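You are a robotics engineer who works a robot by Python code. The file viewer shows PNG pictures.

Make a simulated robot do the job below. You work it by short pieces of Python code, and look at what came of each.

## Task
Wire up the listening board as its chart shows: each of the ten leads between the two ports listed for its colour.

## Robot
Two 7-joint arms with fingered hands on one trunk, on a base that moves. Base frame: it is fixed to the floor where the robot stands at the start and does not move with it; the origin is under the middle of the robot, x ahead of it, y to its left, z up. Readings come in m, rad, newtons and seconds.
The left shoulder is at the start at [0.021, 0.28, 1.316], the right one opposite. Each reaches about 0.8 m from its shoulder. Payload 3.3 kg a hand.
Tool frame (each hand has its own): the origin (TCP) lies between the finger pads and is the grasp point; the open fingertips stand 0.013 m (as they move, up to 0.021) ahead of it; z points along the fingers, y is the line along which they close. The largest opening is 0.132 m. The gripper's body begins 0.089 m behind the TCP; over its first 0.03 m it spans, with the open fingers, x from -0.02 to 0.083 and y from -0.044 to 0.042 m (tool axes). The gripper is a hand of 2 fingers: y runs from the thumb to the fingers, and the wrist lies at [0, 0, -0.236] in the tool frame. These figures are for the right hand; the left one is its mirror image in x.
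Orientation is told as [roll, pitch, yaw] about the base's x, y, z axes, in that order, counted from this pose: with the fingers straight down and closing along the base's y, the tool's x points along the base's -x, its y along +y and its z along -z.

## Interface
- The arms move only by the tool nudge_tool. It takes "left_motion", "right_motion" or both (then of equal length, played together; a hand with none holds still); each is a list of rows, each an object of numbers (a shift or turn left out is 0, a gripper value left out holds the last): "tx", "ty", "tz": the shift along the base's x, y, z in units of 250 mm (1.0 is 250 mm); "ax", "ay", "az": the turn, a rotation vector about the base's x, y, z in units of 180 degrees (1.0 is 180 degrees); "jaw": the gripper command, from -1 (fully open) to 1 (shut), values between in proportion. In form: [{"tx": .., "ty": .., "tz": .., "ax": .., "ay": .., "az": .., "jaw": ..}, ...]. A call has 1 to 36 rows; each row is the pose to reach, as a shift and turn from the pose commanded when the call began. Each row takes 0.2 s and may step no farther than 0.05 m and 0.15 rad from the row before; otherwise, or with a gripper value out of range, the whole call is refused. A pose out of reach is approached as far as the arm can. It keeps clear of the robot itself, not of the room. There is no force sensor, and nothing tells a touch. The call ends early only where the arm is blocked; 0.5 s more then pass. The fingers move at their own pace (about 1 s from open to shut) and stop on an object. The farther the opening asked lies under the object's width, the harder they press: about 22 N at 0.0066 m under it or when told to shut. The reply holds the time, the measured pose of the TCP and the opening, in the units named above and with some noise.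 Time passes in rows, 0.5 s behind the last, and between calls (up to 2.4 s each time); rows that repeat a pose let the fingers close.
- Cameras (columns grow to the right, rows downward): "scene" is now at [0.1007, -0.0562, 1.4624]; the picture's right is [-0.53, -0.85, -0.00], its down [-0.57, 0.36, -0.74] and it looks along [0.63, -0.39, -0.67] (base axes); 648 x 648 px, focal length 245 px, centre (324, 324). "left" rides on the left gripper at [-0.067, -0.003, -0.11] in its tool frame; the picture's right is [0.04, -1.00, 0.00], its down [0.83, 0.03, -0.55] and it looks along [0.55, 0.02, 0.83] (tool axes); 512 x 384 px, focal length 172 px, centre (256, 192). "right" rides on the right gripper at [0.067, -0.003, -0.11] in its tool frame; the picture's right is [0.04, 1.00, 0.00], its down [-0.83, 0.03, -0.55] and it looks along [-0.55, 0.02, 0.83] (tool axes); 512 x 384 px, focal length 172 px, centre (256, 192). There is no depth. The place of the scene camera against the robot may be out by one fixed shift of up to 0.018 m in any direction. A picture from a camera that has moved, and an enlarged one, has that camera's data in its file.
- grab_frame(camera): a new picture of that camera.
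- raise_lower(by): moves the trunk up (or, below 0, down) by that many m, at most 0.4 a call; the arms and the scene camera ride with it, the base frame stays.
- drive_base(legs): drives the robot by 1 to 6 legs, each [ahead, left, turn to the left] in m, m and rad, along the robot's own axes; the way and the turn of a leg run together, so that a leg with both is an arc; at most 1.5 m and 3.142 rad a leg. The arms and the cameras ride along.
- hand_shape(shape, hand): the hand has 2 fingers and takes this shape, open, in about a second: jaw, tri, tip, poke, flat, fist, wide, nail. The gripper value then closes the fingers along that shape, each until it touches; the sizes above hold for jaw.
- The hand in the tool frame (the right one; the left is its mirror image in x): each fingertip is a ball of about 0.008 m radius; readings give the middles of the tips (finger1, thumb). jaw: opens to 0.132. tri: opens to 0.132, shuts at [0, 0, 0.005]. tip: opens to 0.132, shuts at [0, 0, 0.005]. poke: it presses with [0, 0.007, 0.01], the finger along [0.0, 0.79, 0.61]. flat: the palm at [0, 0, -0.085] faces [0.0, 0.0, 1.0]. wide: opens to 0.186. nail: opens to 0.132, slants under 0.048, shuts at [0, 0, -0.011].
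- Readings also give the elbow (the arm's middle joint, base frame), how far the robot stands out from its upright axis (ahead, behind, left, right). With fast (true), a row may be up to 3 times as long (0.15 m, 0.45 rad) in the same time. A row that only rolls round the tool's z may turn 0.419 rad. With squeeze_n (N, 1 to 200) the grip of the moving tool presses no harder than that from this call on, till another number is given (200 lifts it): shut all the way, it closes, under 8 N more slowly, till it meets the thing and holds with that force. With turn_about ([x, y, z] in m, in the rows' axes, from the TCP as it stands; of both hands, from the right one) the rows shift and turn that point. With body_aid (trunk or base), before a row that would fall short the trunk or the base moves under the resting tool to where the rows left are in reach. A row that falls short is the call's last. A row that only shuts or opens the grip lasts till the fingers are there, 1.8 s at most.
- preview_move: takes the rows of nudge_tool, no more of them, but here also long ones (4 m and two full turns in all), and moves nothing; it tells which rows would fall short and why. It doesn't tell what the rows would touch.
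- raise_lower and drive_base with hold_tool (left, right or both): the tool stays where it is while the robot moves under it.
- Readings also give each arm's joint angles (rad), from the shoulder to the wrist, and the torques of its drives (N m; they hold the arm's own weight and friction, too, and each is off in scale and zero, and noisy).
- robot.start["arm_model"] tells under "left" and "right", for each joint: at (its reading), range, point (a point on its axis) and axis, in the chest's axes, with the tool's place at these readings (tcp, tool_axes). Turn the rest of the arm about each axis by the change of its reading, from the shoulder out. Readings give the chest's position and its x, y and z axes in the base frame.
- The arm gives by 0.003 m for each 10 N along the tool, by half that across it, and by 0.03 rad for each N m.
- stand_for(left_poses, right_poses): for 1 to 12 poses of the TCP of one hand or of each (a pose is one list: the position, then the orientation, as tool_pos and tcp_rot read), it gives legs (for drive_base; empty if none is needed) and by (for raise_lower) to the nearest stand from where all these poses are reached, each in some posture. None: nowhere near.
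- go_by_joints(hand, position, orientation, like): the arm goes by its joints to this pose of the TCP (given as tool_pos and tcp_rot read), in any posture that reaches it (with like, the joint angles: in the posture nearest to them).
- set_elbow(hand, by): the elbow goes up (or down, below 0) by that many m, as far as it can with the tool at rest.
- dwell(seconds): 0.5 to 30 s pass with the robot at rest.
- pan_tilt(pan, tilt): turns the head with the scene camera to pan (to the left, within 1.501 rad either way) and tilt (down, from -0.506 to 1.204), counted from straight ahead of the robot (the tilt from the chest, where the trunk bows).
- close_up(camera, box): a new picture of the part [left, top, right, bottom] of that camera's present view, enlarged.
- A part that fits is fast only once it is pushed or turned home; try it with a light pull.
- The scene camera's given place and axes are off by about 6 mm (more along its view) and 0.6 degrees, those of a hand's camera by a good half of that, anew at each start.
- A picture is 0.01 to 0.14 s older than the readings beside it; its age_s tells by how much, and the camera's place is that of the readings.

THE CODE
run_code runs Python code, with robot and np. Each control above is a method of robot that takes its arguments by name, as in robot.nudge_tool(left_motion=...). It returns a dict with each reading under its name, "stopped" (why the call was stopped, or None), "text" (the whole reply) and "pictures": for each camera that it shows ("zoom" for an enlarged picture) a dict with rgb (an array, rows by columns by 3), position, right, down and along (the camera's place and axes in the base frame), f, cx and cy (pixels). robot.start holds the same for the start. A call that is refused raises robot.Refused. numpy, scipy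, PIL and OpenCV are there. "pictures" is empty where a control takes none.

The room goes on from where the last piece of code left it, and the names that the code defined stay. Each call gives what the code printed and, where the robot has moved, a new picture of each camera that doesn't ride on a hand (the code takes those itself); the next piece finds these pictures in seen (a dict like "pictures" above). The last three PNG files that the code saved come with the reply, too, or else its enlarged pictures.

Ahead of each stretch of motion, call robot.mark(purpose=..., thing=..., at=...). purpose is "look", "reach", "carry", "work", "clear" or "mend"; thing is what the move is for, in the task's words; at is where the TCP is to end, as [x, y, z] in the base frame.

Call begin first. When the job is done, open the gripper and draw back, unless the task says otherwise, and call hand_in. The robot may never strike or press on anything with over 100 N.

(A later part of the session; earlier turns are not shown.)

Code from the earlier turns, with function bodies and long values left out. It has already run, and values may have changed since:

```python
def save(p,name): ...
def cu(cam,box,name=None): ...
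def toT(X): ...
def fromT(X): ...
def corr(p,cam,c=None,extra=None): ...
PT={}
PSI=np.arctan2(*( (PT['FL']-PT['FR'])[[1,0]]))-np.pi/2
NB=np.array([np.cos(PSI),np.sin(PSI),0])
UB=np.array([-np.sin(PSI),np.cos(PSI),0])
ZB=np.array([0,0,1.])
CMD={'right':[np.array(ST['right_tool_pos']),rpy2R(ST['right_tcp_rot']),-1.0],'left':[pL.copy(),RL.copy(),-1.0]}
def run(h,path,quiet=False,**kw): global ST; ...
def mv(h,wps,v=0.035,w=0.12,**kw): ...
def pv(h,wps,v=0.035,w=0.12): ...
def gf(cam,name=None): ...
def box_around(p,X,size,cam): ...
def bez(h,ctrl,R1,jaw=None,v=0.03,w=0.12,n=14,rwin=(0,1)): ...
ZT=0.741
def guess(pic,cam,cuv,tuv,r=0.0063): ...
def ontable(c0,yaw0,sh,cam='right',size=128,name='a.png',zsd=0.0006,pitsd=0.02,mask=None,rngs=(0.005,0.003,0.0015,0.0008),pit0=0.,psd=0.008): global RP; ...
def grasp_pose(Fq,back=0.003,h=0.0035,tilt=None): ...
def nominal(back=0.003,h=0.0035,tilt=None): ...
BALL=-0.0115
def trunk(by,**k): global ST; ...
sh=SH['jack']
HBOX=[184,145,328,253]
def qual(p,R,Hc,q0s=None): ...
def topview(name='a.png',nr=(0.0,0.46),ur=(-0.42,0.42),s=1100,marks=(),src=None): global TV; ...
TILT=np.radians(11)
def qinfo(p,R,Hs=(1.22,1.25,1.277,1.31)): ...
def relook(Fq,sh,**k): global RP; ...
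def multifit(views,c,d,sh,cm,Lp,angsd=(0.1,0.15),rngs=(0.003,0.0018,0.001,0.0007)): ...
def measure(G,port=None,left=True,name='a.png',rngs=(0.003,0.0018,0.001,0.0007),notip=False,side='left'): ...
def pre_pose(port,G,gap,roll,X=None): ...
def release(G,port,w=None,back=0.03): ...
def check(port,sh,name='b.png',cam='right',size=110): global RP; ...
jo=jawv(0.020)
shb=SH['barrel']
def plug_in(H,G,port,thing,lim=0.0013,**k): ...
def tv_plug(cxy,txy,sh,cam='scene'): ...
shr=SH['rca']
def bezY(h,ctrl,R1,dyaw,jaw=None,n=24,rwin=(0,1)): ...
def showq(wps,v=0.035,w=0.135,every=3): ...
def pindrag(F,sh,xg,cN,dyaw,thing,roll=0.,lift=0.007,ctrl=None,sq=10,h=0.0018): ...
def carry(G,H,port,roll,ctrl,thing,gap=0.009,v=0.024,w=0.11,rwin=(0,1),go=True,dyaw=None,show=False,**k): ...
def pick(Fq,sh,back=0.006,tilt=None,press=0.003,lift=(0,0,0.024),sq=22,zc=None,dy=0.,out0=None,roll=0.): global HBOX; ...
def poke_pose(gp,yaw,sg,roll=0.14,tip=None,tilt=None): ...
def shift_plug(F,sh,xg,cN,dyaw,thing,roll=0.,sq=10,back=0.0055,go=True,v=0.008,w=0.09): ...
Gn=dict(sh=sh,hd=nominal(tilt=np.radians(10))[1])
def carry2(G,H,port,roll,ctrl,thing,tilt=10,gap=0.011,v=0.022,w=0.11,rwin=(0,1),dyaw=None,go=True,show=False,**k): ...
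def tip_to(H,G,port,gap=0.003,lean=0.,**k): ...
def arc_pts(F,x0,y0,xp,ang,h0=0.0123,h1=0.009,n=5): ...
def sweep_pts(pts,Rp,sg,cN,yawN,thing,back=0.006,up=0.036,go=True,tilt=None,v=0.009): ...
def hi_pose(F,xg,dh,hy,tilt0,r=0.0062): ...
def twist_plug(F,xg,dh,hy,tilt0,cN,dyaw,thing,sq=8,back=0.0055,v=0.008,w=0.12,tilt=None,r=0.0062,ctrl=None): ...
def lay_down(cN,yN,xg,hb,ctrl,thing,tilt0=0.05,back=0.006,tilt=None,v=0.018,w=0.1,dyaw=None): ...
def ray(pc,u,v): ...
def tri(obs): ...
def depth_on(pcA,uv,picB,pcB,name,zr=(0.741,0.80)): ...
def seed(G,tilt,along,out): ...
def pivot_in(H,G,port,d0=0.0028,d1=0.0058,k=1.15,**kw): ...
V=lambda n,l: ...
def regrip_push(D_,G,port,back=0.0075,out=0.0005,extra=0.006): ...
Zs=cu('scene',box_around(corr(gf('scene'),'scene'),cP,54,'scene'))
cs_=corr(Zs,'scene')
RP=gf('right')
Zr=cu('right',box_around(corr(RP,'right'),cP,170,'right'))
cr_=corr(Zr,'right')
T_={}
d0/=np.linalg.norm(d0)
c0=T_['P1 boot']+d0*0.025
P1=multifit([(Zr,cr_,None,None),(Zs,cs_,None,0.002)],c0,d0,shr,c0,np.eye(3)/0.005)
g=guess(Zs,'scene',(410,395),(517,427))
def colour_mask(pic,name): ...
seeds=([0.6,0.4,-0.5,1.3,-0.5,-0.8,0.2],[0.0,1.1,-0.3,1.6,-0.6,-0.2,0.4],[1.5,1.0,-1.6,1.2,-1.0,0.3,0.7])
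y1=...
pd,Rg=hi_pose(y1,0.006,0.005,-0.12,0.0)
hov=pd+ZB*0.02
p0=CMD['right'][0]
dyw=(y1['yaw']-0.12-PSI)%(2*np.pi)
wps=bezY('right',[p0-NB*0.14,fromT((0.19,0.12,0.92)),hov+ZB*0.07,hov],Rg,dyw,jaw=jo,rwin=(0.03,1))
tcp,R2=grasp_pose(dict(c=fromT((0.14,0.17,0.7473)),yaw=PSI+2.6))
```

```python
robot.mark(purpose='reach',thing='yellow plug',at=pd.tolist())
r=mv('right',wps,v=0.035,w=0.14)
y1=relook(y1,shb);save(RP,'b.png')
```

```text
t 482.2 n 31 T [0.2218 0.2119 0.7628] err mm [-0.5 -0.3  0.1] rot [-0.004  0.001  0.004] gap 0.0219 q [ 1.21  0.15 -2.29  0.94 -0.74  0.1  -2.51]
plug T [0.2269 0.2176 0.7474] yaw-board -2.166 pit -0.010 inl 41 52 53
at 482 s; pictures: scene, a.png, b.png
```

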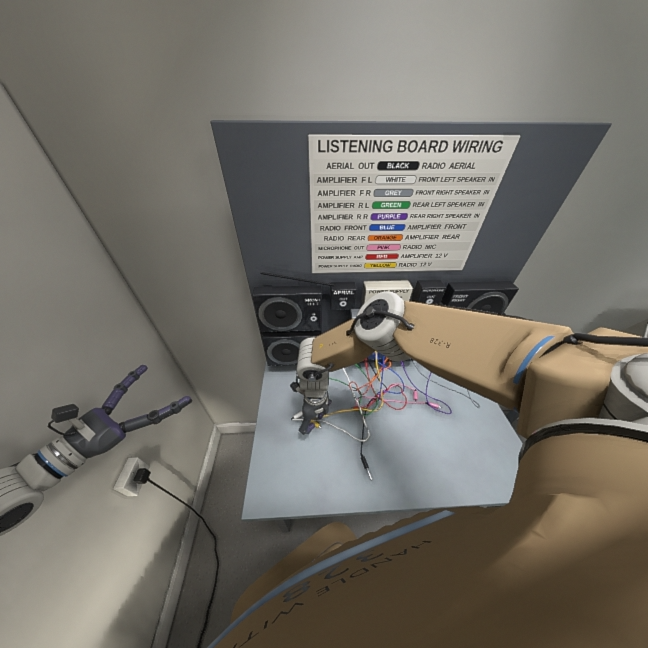

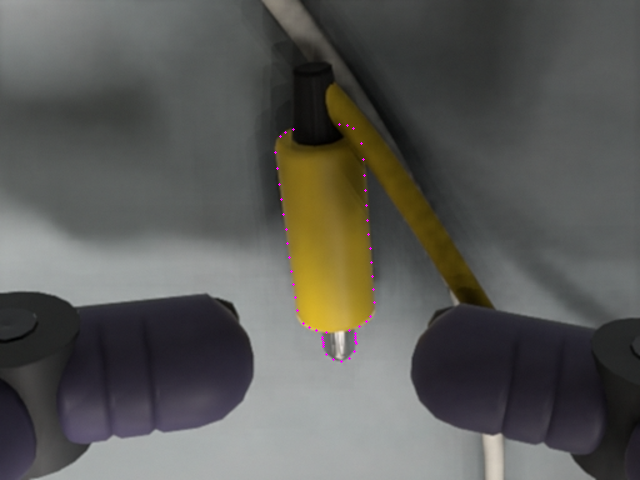

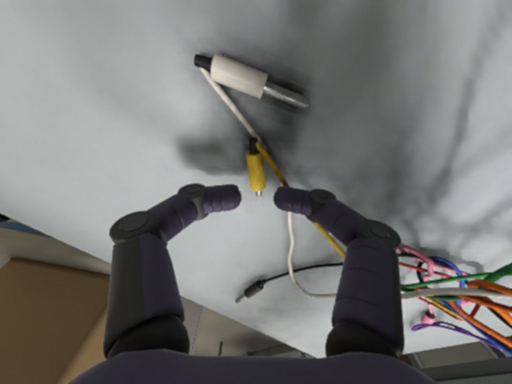

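```python
F=twist_plug(y1,0.008,0.0042,-0.1,0.0,fromT((0.153,0.208,ZT)),-1.5,'yellow plug',sq=10,v=0.01,tilt=np.radians(13),back=0.007)
RP=gf('right');save(RP,'b.png');y1=relook(F,shb)
```

```text
every row is in reach
t 484.7 n 6 T [0.2229 0.2117 0.7423] err mm [ 1.1 -0.  -0.7] rot [-0.002  0.006  0.   ] gap 0.0066 q [ 1.14  0.1  -2.33  0.79 -0.7   0.16 -2.57]
t 489.9 n 20 T [0.1603 0.2039 0.7567] err mm [ 0.4 -0.3  0. ] rot [-0.001 -0.002  0.004] gap 0.0191 q [ 0.99  0.37 -1.76  1.04 -0.92 -0.05 -1.48]
plug T [0.1557 0.2089 0.7489] yaw-board 2.637 pit -0.004 inl 37 42 43
at 490 s; pictures: scene, c.png, b.png, a.png
```

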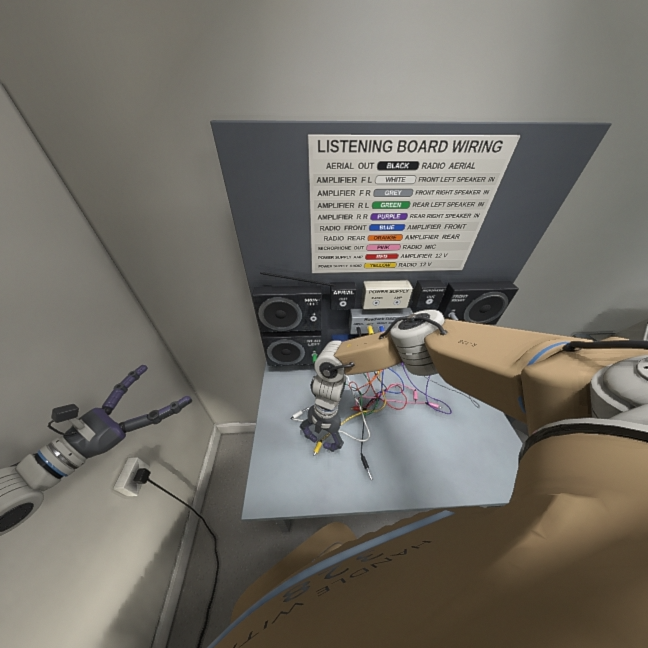

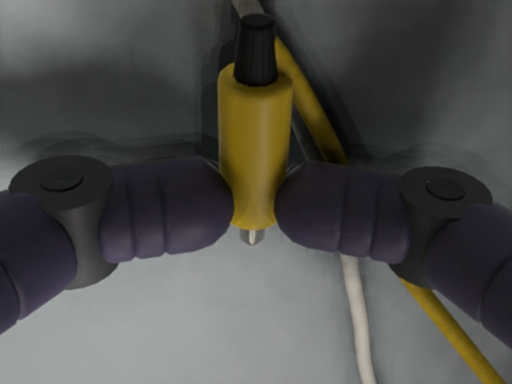

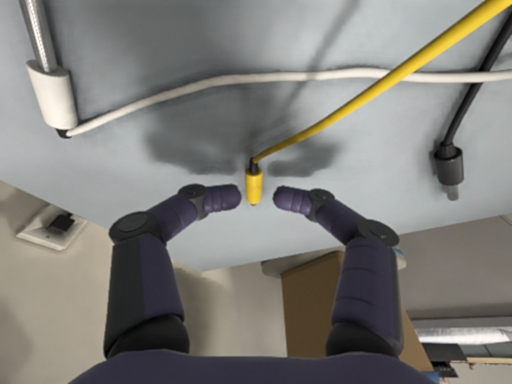

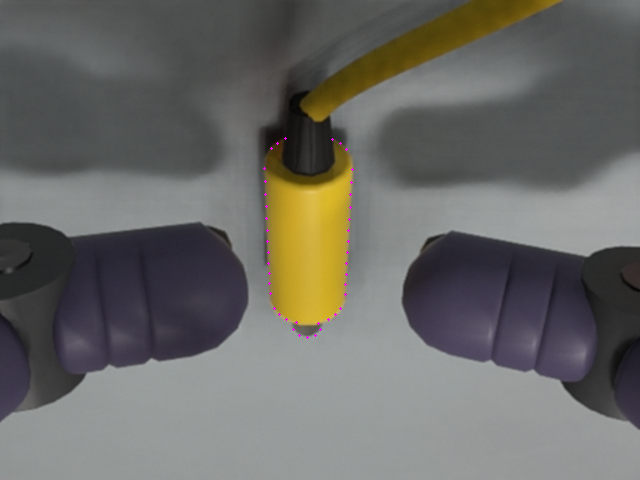

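```python
import inspect
print(sh,shb,shr,BALL,TILT,jo,PSI,HBOX)
print({k:np.round(toT(v),4) for k,v in PT.items()})
```

```text
[0.0063, 0.0303, 0.003, 0.0284] [0.0062, 0.03, 0.0027, 0.009] [0.0062, 0.03, 0.0016, 0.013] -0.0115 0.19198621771937624 0.696969696969697 -0.3996016893360337 [184, 155, 328, 263]
{'FL': array([0.4202, 0.2096, 1.0099]), 'FR': array([ 0.4173, -0.2097,  1.0093]), 'RL': array([0.4199, 0.2101, 0.845 ]), 'RR': array([ 0.4169, -0.2094,  0.8446]), 'a12': array([0.4188, 0.0401, 0.8429]), 'aFL': array([0.4195, 0.1201, 0.8429]), 'aFR': array([ 0.4181, -0.1197,  0.8423]), 'aFRONT': array([0.4186, 0.0001, 0.8426]), 'aREAR': array([ 0.4184, -0.0398,  0.8426]), 'aRL': array([0.4191, 0.0801, 0.8429]), 'aRR': array([ 0.418 , -0.0797,  0.8426]), 'aerial': array([0.4196, 0.1246, 1.0628]), 'black0': array([ 0.1897, -0.1038,  0.7473]), 'black1': array([ 0.168 , -0.1358,  0.7473]), 'blue0': array([ 0.156 , -0.2136,  0.7477]), 'blue1': array([ 0.1641, -0.2482,  0.7473]), 'mic': array([ 0.4177, -0.1248,  1.0625]), 'orange0': array([0.1903, 0.0088, 0.7475]), 'orange1': array([0.1522, 0.0091, 0.7472]), 'pink0': array([ 0.179 , -0.3132,  0.7475]), 'pink1': array([ 0.2047, -0.3429,  0.7476]), 'psamp': array([ 0.4184, -0.03  ,  1.0627]), 'psradio': array([0.4189, 0.0298, 1.0627]), 'purple0': array([ 0.0933, -0.0905,  0.7473]), 'purple1': array([ 0.0557, -0.0945,  0.7472]), 'r12': array([0.419 , 0.0359, 0.9666]), 'rAER': array([0.4193, 0.0718, 0.9666]), 'rFRONT': array([ 0.4187, -0.    ,  0.9666]), 'rMIC': array([ 0.4182, -0.0719,  0.9665]), 'rREAR': array([ 0.4183, -0.0359,  0.9667]), 'red0': array([ 0.3233, -0.1229,  0.7475]), 'red1': array([ 0.2917, -0.1132,  0.7474]), 'white0': array([0.2559, 0.2481, 0.7475]), 'white1': array([0.2618, 0.2124, 0.7474]), 'yellow0': array([0.1148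, 0.2919, 0.7474]), 'yellow1': array([0.0769, 0.3015, 0.7474])}
at 490 s; pictures: none, as the robot has not moved
```

```python
topview('a.png'); save(gf('right'),'b.png'); save(gf('left'),'c.png')
print(toT(y1['c']), y1['yaw']-PSI, toT(CMD['right'][0]))
```

```text
[0.1557 0.2089 0.7489] 2.6366247218219803 [0.1598 0.204  0.7567]
at 490 s; pictures: a.png, b.png, c.png
```

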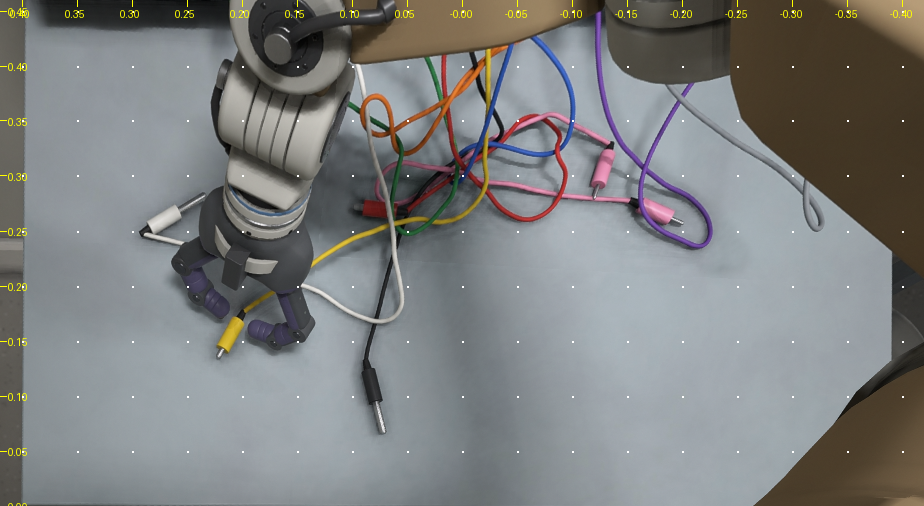

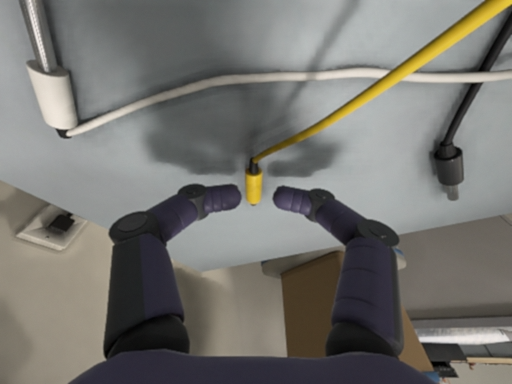

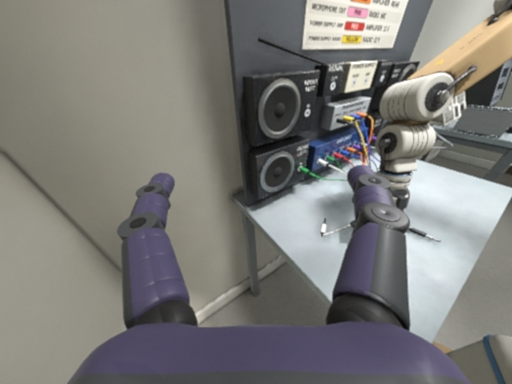

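```python
robot.mark(purpose='reach',thing='second yellow plug',at=grasp_pose(y1,back=0.007,h=0.0016,tilt=np.radians(13))[0].tolist())
G=pick(y1,shb,back=0.007,tilt=np.radians(13),zc=0.7475)
H=measure(G,left=False,name='b.png')
```

```text
t 492.1 n 8 T [0.1603 0.2067 0.7355] err mm [-0.1  0.3  1.3] rot [-0.001  0.002 -0.003] gap 0.011 q [ 0.96  0.29 -1.8   0.87 -0.88  0.02 -1.55]
t 493.2 n 4 T [0.1606 0.2051 0.7583] err mm [-0.4 -1.3  0.1] rot [-0.001  0.001 -0.003] gap 0.0083 q [ 1.    0.36 -1.76  1.03 -0.93 -0.04 -1.49]
out 1.3 along 8.2 y -0.2 tilt 14.6 yaw -1.3 inl ['22/26'] offs []
at 493 s; pictures: scene, c.png, b.png
```

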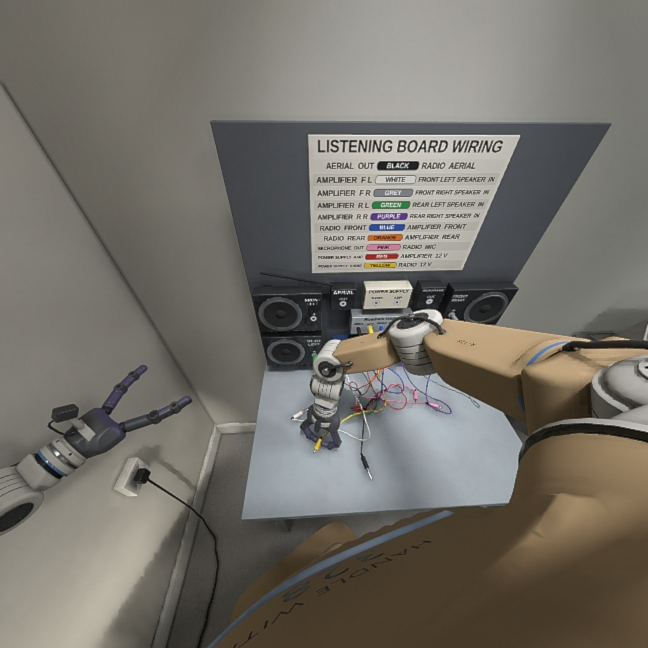

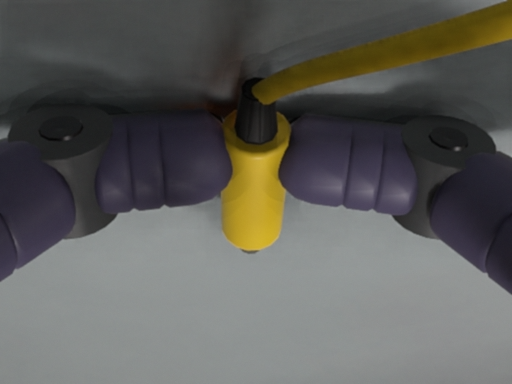

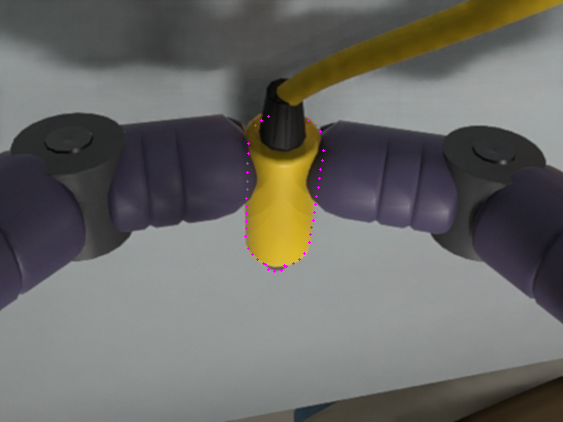

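```python
robot.mark(purpose='carry',thing='yellow plug to POWER SUPPLY RADIO',at=(PT['psradio']-NB*0.01).tolist())
trunk(0.055)
ct=[lambda p0,pi:p0+ZB*0.08+NB*0.03-UB*0.06, lambda p0,pi:pi-NB*0.10-ZB*0.03+UB*0.01]
dy=-((y1['yaw']-PSI)%(2*np.pi))
carry2(G,H,'psradio',0.55,ct,'yellow plug to POWER SUPPLY RADIO',tilt=11,rwin=(0.05,0.85),dyaw=dy,w=0.135,show=True,go=False)
save(gf('right'),'a.png')
```

```text
trunk [0.1801, -0.0437, 1.39] err [ 1.1 -1.3 -0.7] t 494.6
0 [0.164 0.2   0.821] [ 0.99  0.39 -1.7   1.04 -0.97 -0.05 -1.53] 0.0000 max n 0.253 min z 0.821
3 [0.18  0.174 0.856] [ 0.99  0.54 -1.55  1.2  -1.09 -0.11 -1.18] 0.0000 max n 0.250 min z 0.851
6 [0.198 0.149 0.89 ] [ 1.01  0.67 -1.48  1.3  -1.16 -0.07 -0.82] 0.0000 max n 0.265 min z 0.879
9 [0.221 0.123 0.924] [ 1.05  0.82 -1.44  1.37 -1.17  0.02 -0.48] 0.0000 max n 0.289 min z 0.908
12 [0.247 0.098 0.958] [ 1.08  0.97 -1.4   1.43 -1.14  0.12 -0.16] 0.0000 max n 0.306 min z 0.936
15 [0.276 0.076 0.989] [ 1.07  1.12 -1.34  1.49 -1.07  0.18  0.17] 0.0000 max n 0.318 min z 0.962
18 [0.308 0.057 1.017] [ 1.    1.25 -1.25  1.57 -0.94  0.17  0.51] 0.0000 max n 0.336 min z 0.984
21 [0.348 0.041 1.043] [ 0.95  1.31 -1.16  1.57 -0.87  0.13  0.77] 0.0000 max n 0.361 min z 1.006
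23 [0.378 0.035 1.055] [ 1.05  1.24 -1.16  1.39 -0.97  0.19  0.68] 0.0000 max n 0.391 min z 1.018
every row is in reach
at 495 s; pictures: scene, a.png
```

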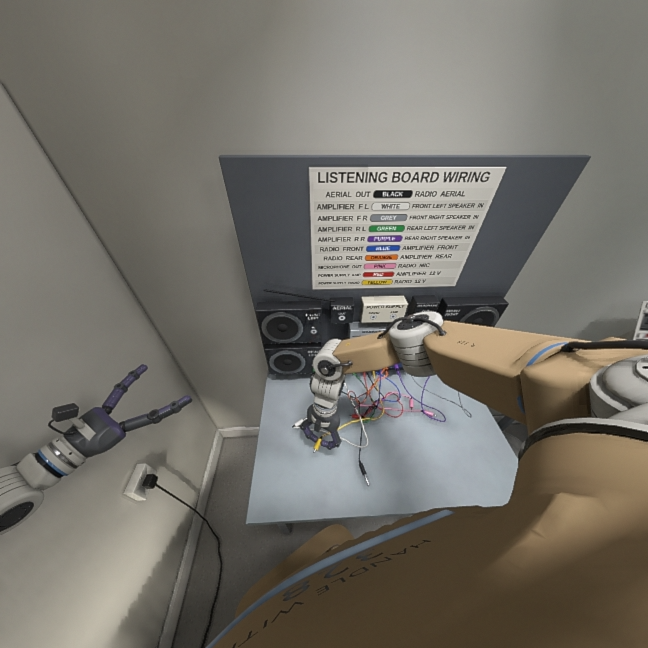

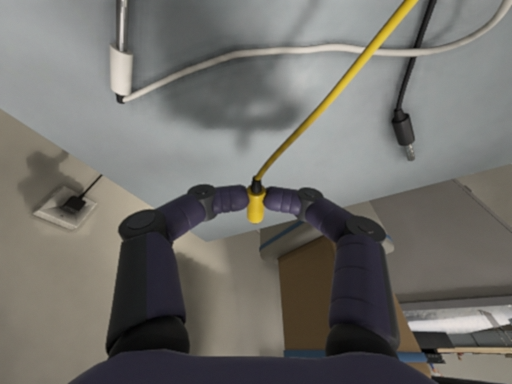

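```python
Hn=carry2(G,H,'psradio',0.55,ct,'yellow plug to POWER SUPPLY RADIO',tilt=11,rwin=(0.05,0.85),dyaw=dy,w=0.135)
save(gf('right'),'b.png');save(gf('left'),'c.png')
```

```text
every row is in reach
t 500.3 n 24 T [0.3773 0.0331 1.0543] err mm [-1.3 -1.5 -0.3] rot [0.002 0.    0.004] gap 0.0078 q [ 0.87  1.22 -0.87  1.4  -1.09  0.12  0.62]
wrist room at home [12. 28.]
out 2.8 along 8.8 y -0.6 tilt 12.4 yaw 1.8 inl ['20/26', '40/43'] offs [ 0.2 -0.3]
   ring 34 [-0.5  0.1] ringL 40 [-0.5  0.6] dir [ 0.042 -0.004] tip [-10.8  -0.6  -1.7]
at 501 s; pictures: scene, a.png, b.png, c.png
```

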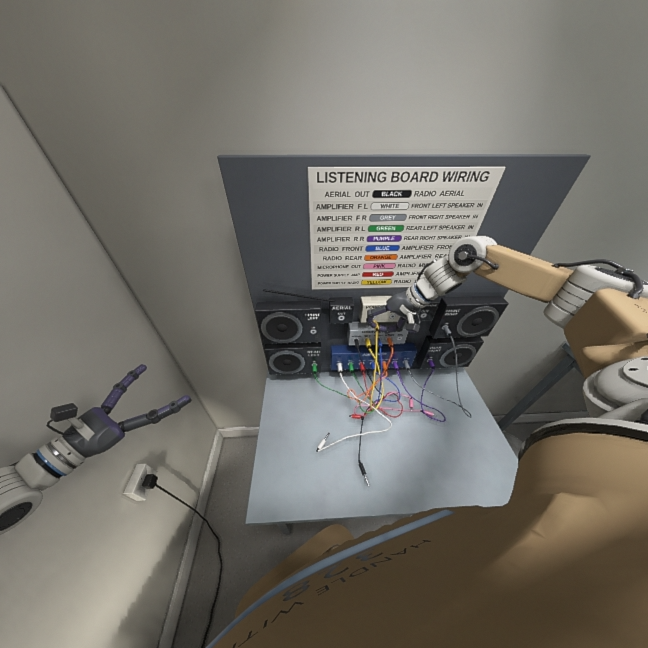

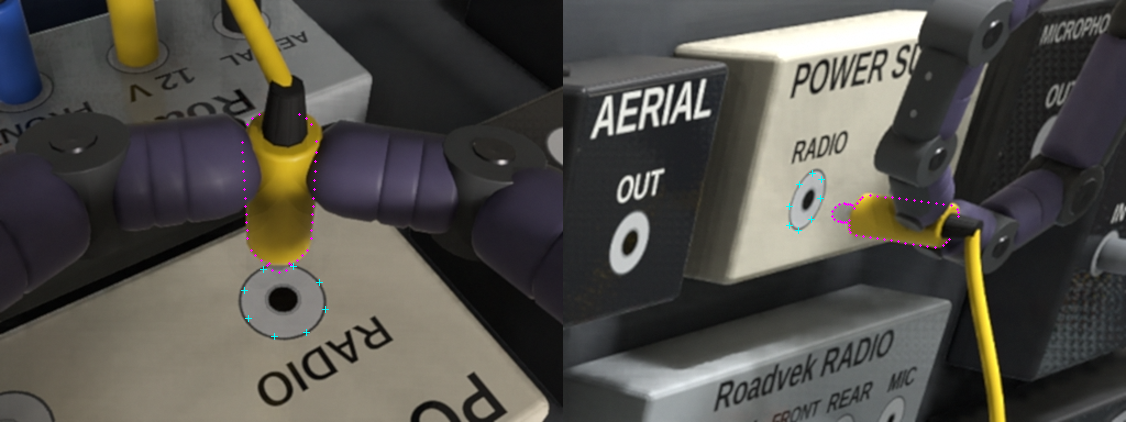

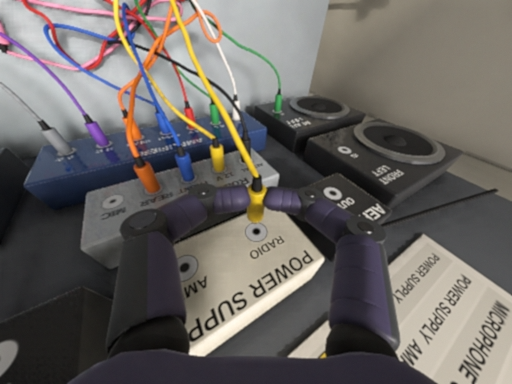

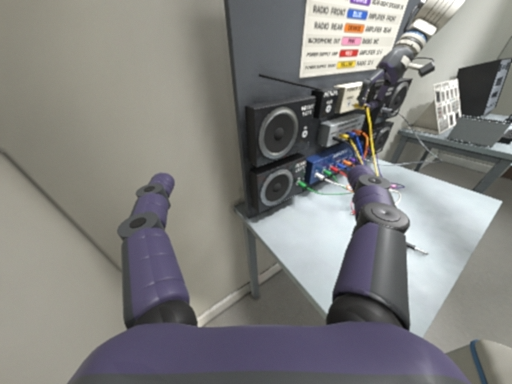

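```python
H,D_=plug_in(Hn,G,'psradio','yellow plug into POWER SUPPLY RADIO')
```

```text
t 504.3 n 2 T [0.3851 0.0358 1.0561] err mm [-0.7 -0.9 -0.1] rot [ 0.002 -0.001 -0.001] gap 0.0077 q [ 0.87  1.21 -0.86  1.4  -1.07  0.09  0.67]
out 2.1 along 8.0 y -0.7 tilt 12.4 yaw 1.9 inl ['17/19', '39/43'] offs [-0.1 -0.5]
   ring 29 [-0.4  0.4] ringL 37 [-0.2  1.1] dir [-0.002  0.   ] tip [-3.3  0.6 -0.3]
t 505.9 n 4 T [0.3932 0.0356 1.0565] err mm [-2.3  0.3 -0.1] rot [ 0.003 -0.    -0.001] gap 0.0077 q [ 0.9   1.17 -0.87  1.33 -1.1   0.09  0.63]
torques [10.9, 8.04, 6.85, -0.6, 2.43, -0.66, 0.02]
psradio gap 5.8 mm port off [0.6 1.2] inl body 15/22 ring 24/34
   in hand: out 0.8 along 6.8 y -0.7 tilt 12.3
   side: psradio gap 4.8 mm port off [-0.5  0.4] inl body 18/26 ring 24/38
t 507.4 n 3 T [0.3991 0.0362 1.0539] err mm [-6.7  2.8 -2.7] rot [0.004 0.011 0.005] gap 0.0069 q [ 0.95  1.13 -0.9   1.23 -1.14  0.1   0.57]
torques [14.41, 8.63, 8.83, -1.73, 4.89, -1.64, 0.04]
psradio gap 0.8 mm port off [0.6 0.9] inl body 11/21 ring 26/34
   in hand: out 1.5 along 6.8 y -0.4 tilt 11.8
   side: psradio gap -0.2 mm port off [0.8 0.9] inl body 20/26 ring 16/19
at 508 s; pictures: scene, a.png, b.png
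```

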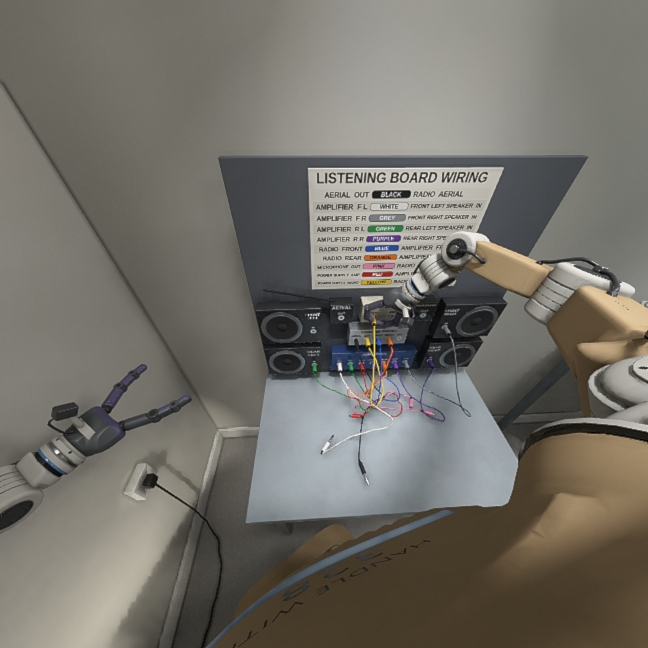

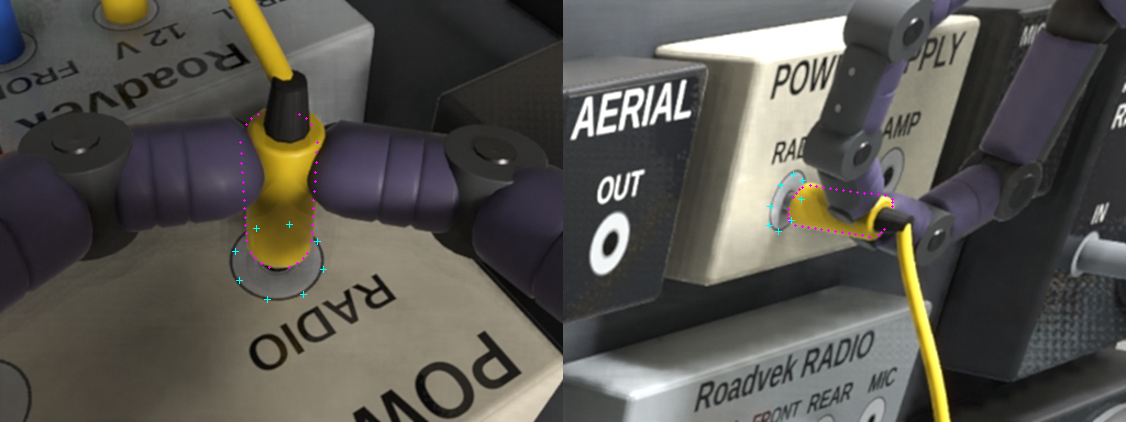

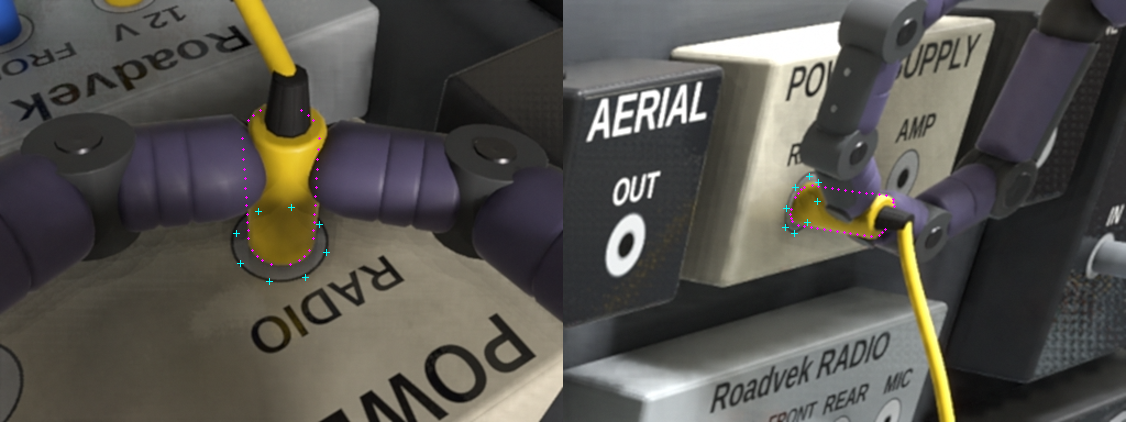

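```python
p0,R0_,_=CMD['right'];run('right',[(p0-NB*0.002,R0_,1.0)])
D_=release(G,'psradio')
Zl=cu('left',box_around(corr(gf('left'),'left'),PT['psradio']-NB*0.012,48,'left'));save(Zl,'a.png')
topview('c.png')
```

```text
t 509.8 n 1 T [0.3993 0.0362 1.0539] err mm [-4.6  2.1 -2.7] rot [0.003 0.009 0.005] gap 0.0069 q [ 0.95  1.14 -0.89  1.24 -1.13  0.1   0.58]
t 512.6 n 8 T [0.3466 0.0167 1.0874] err mm [-1.3 -0.1 -0.9] rot [ 0.001  0.002 -0.004] gap 0.02 q [ 0.78  1.4  -0.8   1.67 -1.04  0.12  0.83]
psradio gap 0.7 mm port off [0.1 1.2] inl body 19/37 ring 25/35
at 513 s; pictures: scene, b.png, a.png, c.png
```

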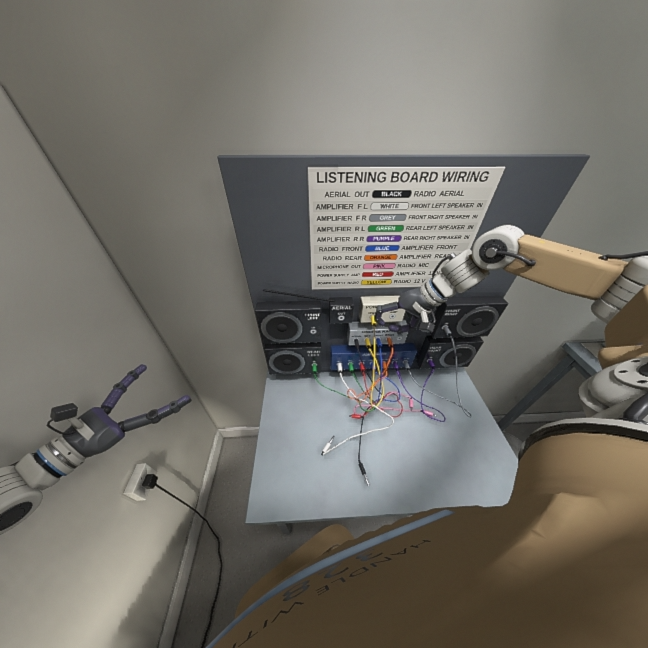

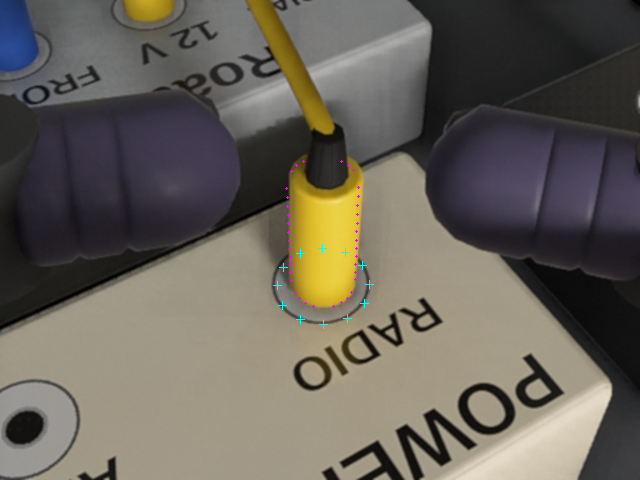

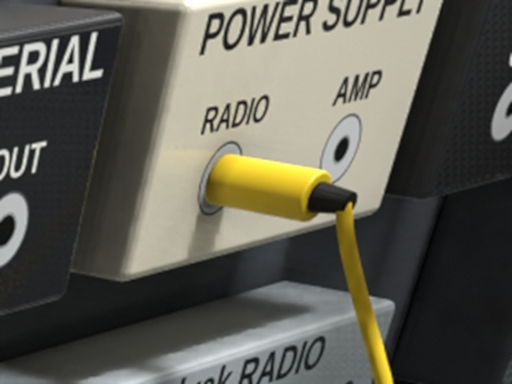

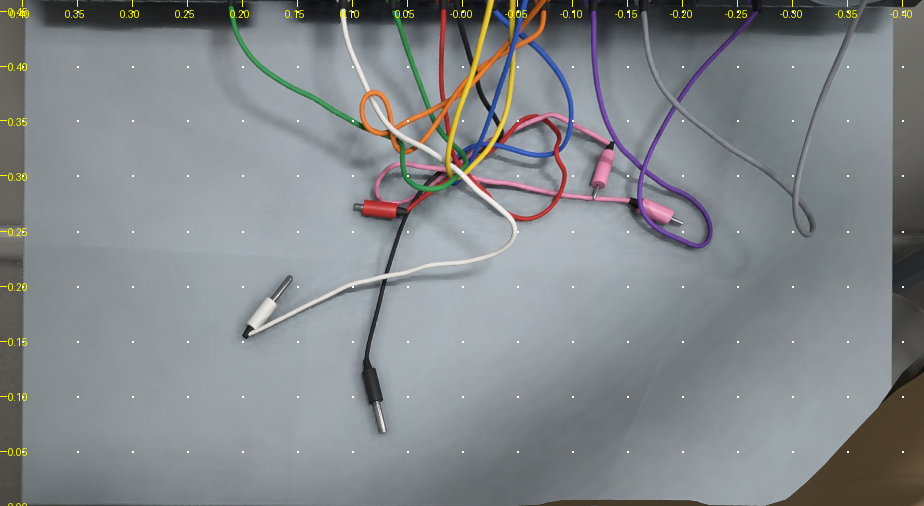

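```python
for k in range(2):
    for port in ['psradio','r12']:
        check(port,shb,name='a.png' if port=='psradio' else 'b.png',cam='left',size=48)
        check(port,shb,name=None,cam='right',size=80)
Z=cu('right',box_around(corr(gf('right'),'right'),PT['psradio']-NB*0.012,56,'right'));save(Z,'c.png')
```

```text
psradio gap -0.5 mm port off [-0.2  0.2] inl body 21/38 ring 19/28
psradio gap 0.6 mm port off [0.1 1.2] inl body 13/37 ring 22/35
r12 gap -0.5 mm port off [-0.8  0.6] inl body 18/38 ring 17/21
r12 gap -0.3 mm port off [0.2 0.4] inl body 12/38 ring 26/26
psradio gap -0.5 mm port off [-0.2  0.1] inl body 22/38 ring 18/28
psradio gap 0.6 mm port off [0.1 1.2] inl body 13/37 ring 22/35
r12 gap -0.4 mm port off [-0.7  0.7] inl body 19/38 ring 17/21
r12 gap -0.3 mm port off [0.2 0.4] inl body 11/38 ring 26/26
at 513 s; pictures: a.png, b.png, c.png
```

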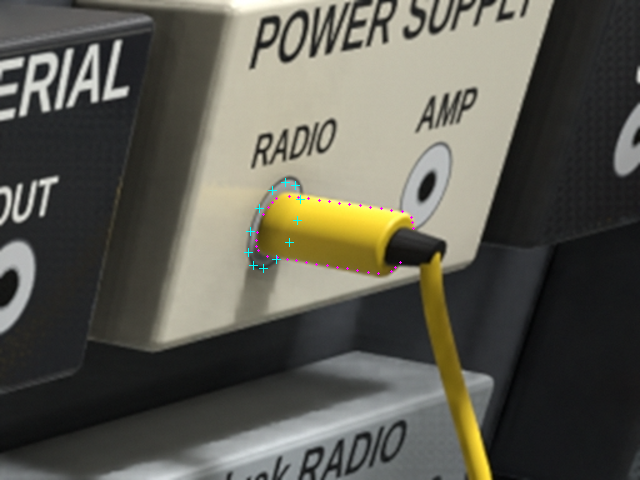

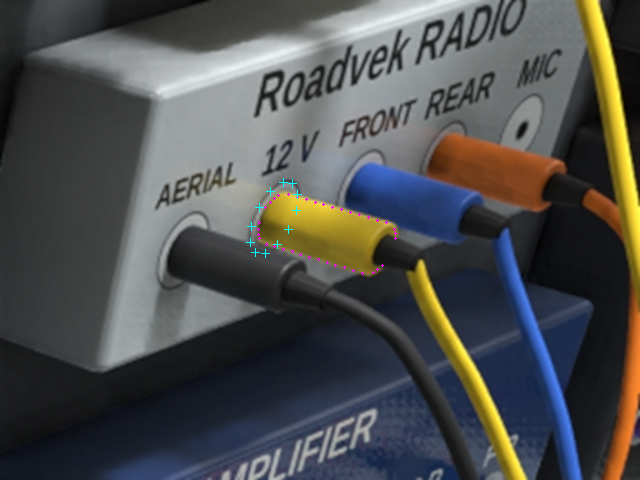

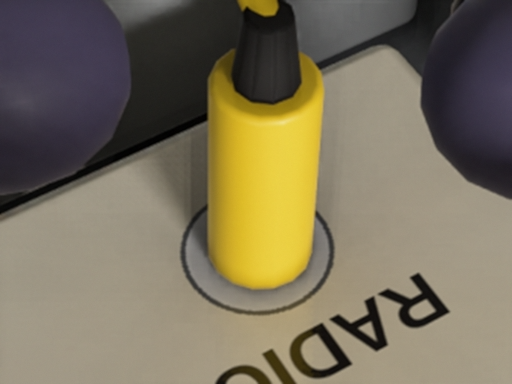

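```python
topview('a.png',nr=(0.08,0.36),ur=(-0.05,0.28),s=2600)
TV=dict(nr=(0.0,0.46),ur=(-0.42,0.42),s=1100)
w0=tv_plug((263,312),(290,278),sh)
for (xg,yaw,cT) in [(0.008,w0['yaw']-PSI,toT(w0['c'])),(0.008,0.4,toT(w0['c'])+np.array([0.02,0.02,0]))]:
    F=dict(c=fromT(cT),yaw=yaw+PSI);p,R=hi_pose(F,xg,0.0045,0,0.05);qinfo(p,R,(1.22,1.25,1.28,1.31,1.335));print()
Gq=dict(sh=sh,hd=nominal(tilt=np.radians(11))[1]);Gq['hc']=np.array([0,0,BALL])+Gq['hd']*0.007
p,R=pre_pose('FL',Gq,-0.028,0.6);qinfo(p,R,(1.22,1.25,1.28,1.31,1.335))
```

```text
plug T [0.1745 0.1811 0.7472] yaw-board -0.644 pit -0.031 inl 37 46 53
1.22 [ 0.13 -0.05 -0.06  1.71 -0.35 -1.83 -0.02] 0.18
1.25 [ 0.14 -0.03 -0.04  1.59 -0.5  -1.72  0.12] 0.28
1.28 [ 0.17  0.02 -0.06  1.45 -0.67 -1.6   0.31] 0.41
1.31 [ 0.23  0.11 -0.19  1.29 -0.79 -1.43  0.52] 0.51
1.335 [ 0.29  0.17 -0.35  1.15 -0.78 -1.28  0.64] 0.58

1.22 [ 1.18  0.46 -1.65  1.44 -1.23 -0.37  1.04] 0.23
1.25 [ 1.02  0.43 -1.47  1.31 -1.24 -0.49  0.87] 0.22
1.28 [ 0.83  0.38 -1.19  1.16 -1.23 -0.67  0.61] 0.23
1.31 [ 0.59  0.28 -0.74  1.02 -1.12 -0.96  0.16] 0.35
1.335 [ 0.56  0.25 -0.74  0.92 -0.95 -0.94 -0.01] 0.52

1.22 [ 1.52  0.84 -1.32  1.29 -1.16  0.09  1.02] 0.31
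1.25 [ 1.41  0.83 -1.24  1.27 -1.14  0.03  0.96] 0.33
1.28 [ 1.3   0.81 -1.16  1.24 -1.11 -0.01  0.89] 0.36
1.31 [ 1.2   0.79 -1.09  1.2  -1.08 -0.05  0.82] 0.38
1.335 [ 1.12  0.76 -1.03  1.15 -1.06 -0.08  0.74] 0.41
at 513 s; pictures: a.png
```

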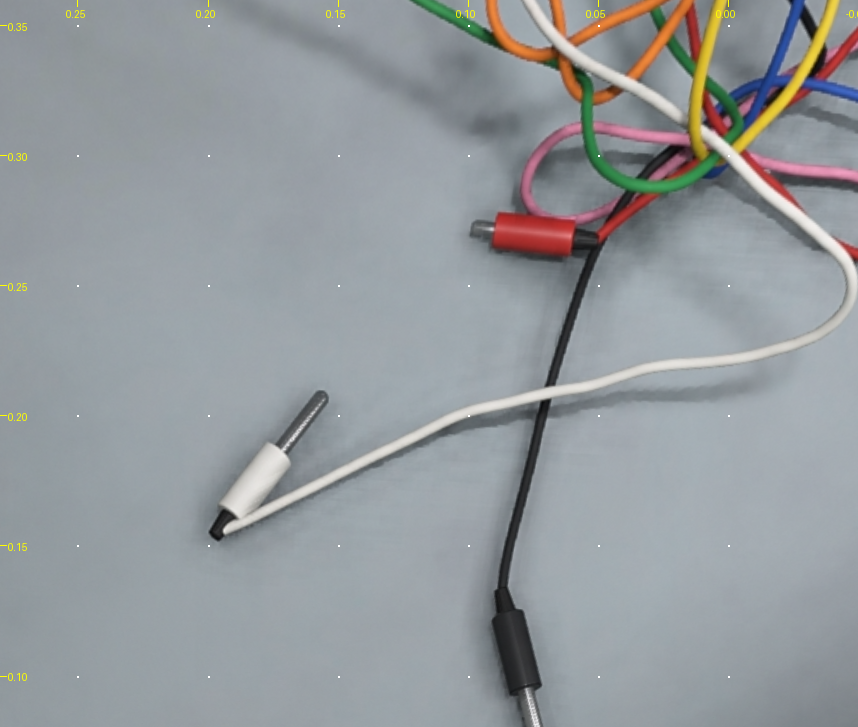

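```python
pd,Rg=hi_pose(w0,0.008,0.0045,0.,0.05);hov=pd+ZB*0.022
p0=CMD['right'][0];tgt=hov+ZB*0.055
wps=bez('right',[p0-NB*0.10+UB*0.01,tgt+ZB*0.10-NB*0.01-UB*0.03,tgt],Rg,jaw=jo,rwin=(0.1,0.95))
showq(wps,0.04,0.135);print(pv('right',wps,v=0.04,w=0.135).split('\n')[0])
```

```text
0 [0.329 0.021 1.086] [ 0.73  1.43 -0.82  1.75 -0.97  0.11  0.87] 0.0000 max n 0.339 min z 1.050
3 [0.246 0.066 1.026] [ 0.74  1.27 -0.93  2.08 -1.13 -0.33  1.4 ] 0.0000 max n 0.264 min z 1.001
6 [0.2   0.121 0.938] [ 0.85  0.87 -1.24  1.9  -1.27 -0.61  1.78] 0.0000 max n 0.230 min z 0.924
9 [0.181 0.17  0.837] [ 0.84  0.46 -1.39  1.28 -1.18 -0.61  1.79] 0.0000 max n 0.222 min z 0.836
10 [0.181 0.176 0.819] [ 0.82  0.4  -1.38  1.15 -1.13 -0.61  1.71] 0.0000 max n 0.224 min z 0.819
every row is in reach
at 513 s; pictures: scene
```

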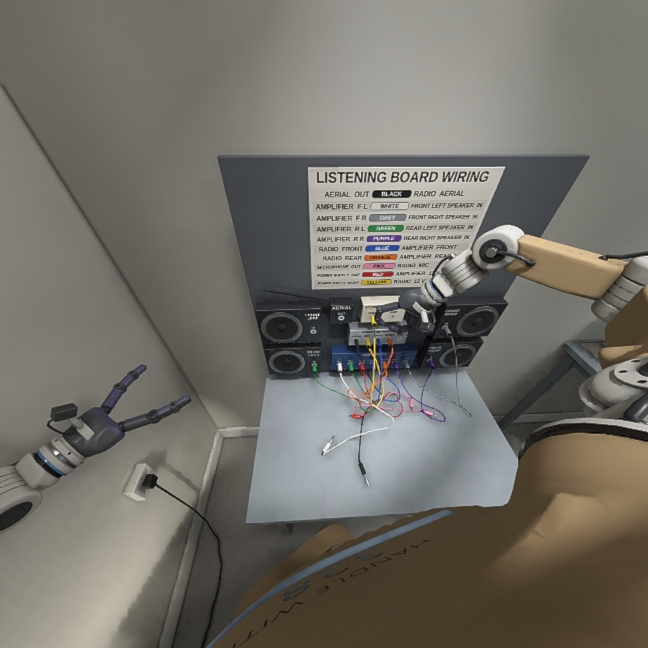

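```python
robot.mark(purpose='reach',thing='second white plug',at=pd.tolist())
mv('right',wps,v=0.04,w=0.135);trunk(-0.055)
w1=relook(w0,sh,name='a.png');save(RP,'b.png')
```

```text
t 515.4 n 11 T [0.1812 0.1771 0.8186] err mm [ 0.4  1.1 -0.6] rot [-0.002  0.002  0.003] gap 0.0203 q [ 0.8   0.4  -1.35  1.17 -1.14 -0.63  1.71]
trunk [0.1793, -0.0462, 1.3363] err [-0.2 -0.8 -0.3] t 516.7
plug T [0.172  0.1818 0.7481] yaw-board -0.653 pit 0.009 inl 46 50 53
at 517 s; pictures: scene, a.png, b.png
```

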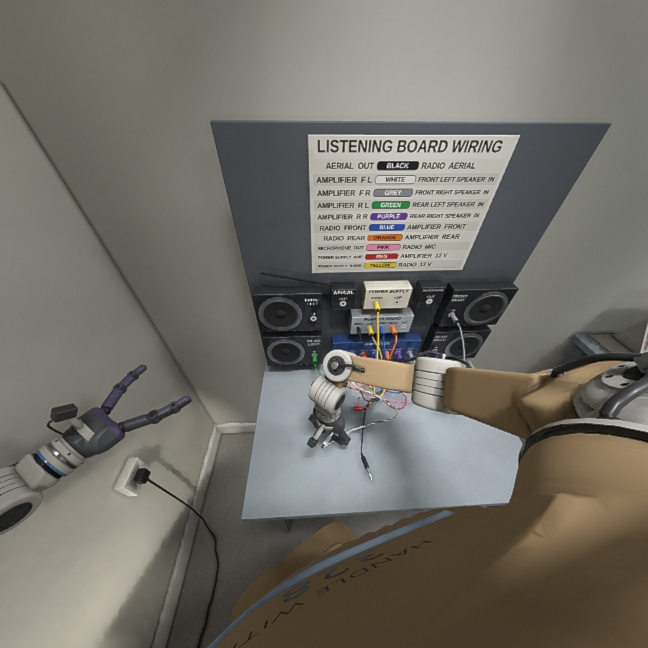

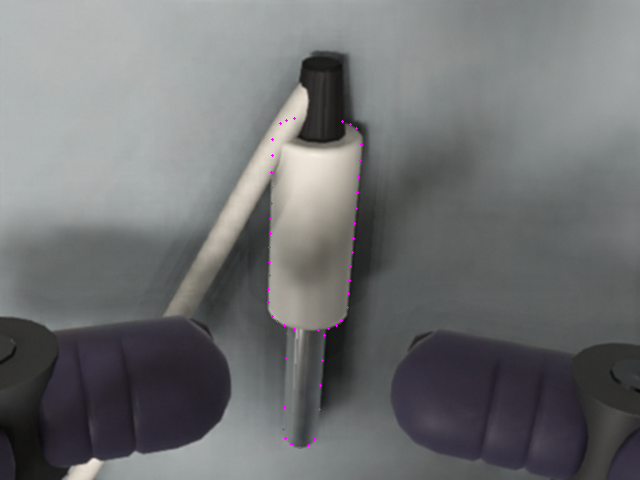

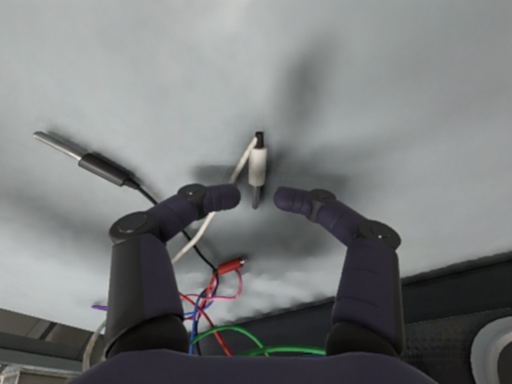

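```python
w2=twist_plug(w1,0.009,0.0045,0.,0.05,fromT((0.200,0.210,0.7473)),1.1,'second white plug',sq=8,tilt=np.radians(13))
if w2: 
    w3=relook(w2,sh,name='a.png');save(RP,'b.png')
```

```text
every row is in reach
t 519.9 n 6 T [0.1815 0.1757 0.7431] err mm [ 0.4 -1.   0.9] rot [-0.002  0.004  0.004] gap 0.0069 q [ 0.61  0.34 -1.    1.05 -1.09 -0.84  1.39]
t 524.4 n 18 T [0.1945 0.2072 0.7558] err mm [-0.4 -0.2  0.3] rot [-0.003  0.005  0.001] gap 0.0198 q [ 0.74  0.44 -1.4   1.28 -0.84 -0.76  0.52]
plug T [0.1977 0.2082 0.7479] yaw-board 0.473 pit 0.014 inl 10 16 53
at 524 s; pictures: scene, c.png, a.png, b.png
```

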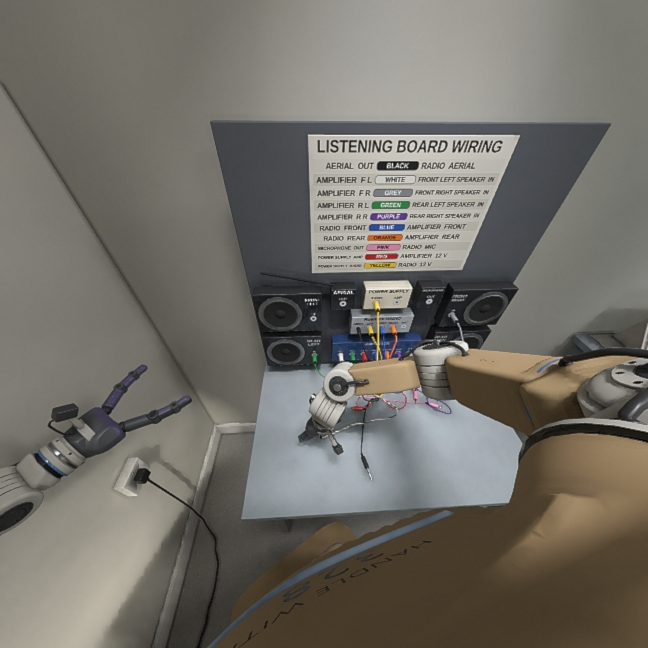

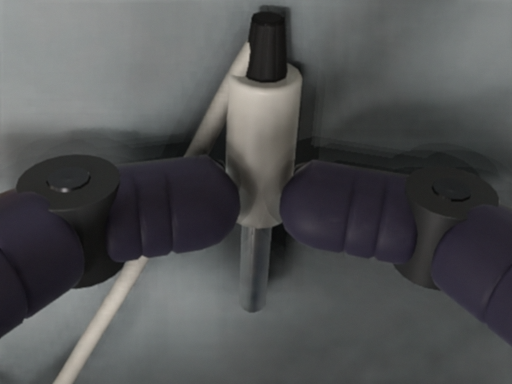

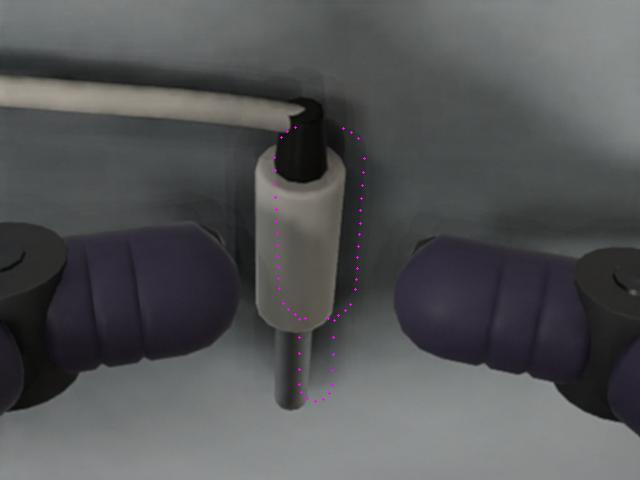

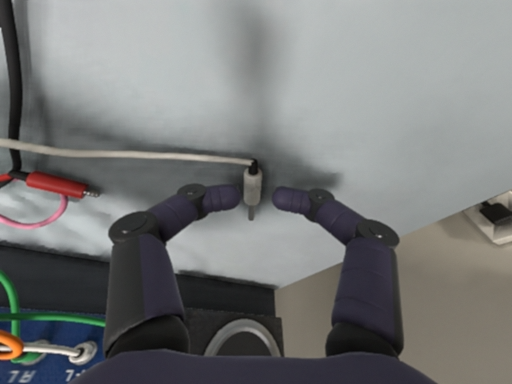

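```python
c,yw=guess(RP,'right',(252.3,185),(251,217));w3=relook(dict(c=c,yaw=yw),sh,name='a.png');w3=relook(w3,sh,name='a.png')
```

```text
plug T [0.2006 0.2061 0.7495] yaw-board 0.435 pit -0.000 inl 48 52 53
plug T [0.2002 0.2059 0.7499] yaw-board 0.435 pit -0.003 inl 49 52 53
at 524 s; pictures: a.png
```

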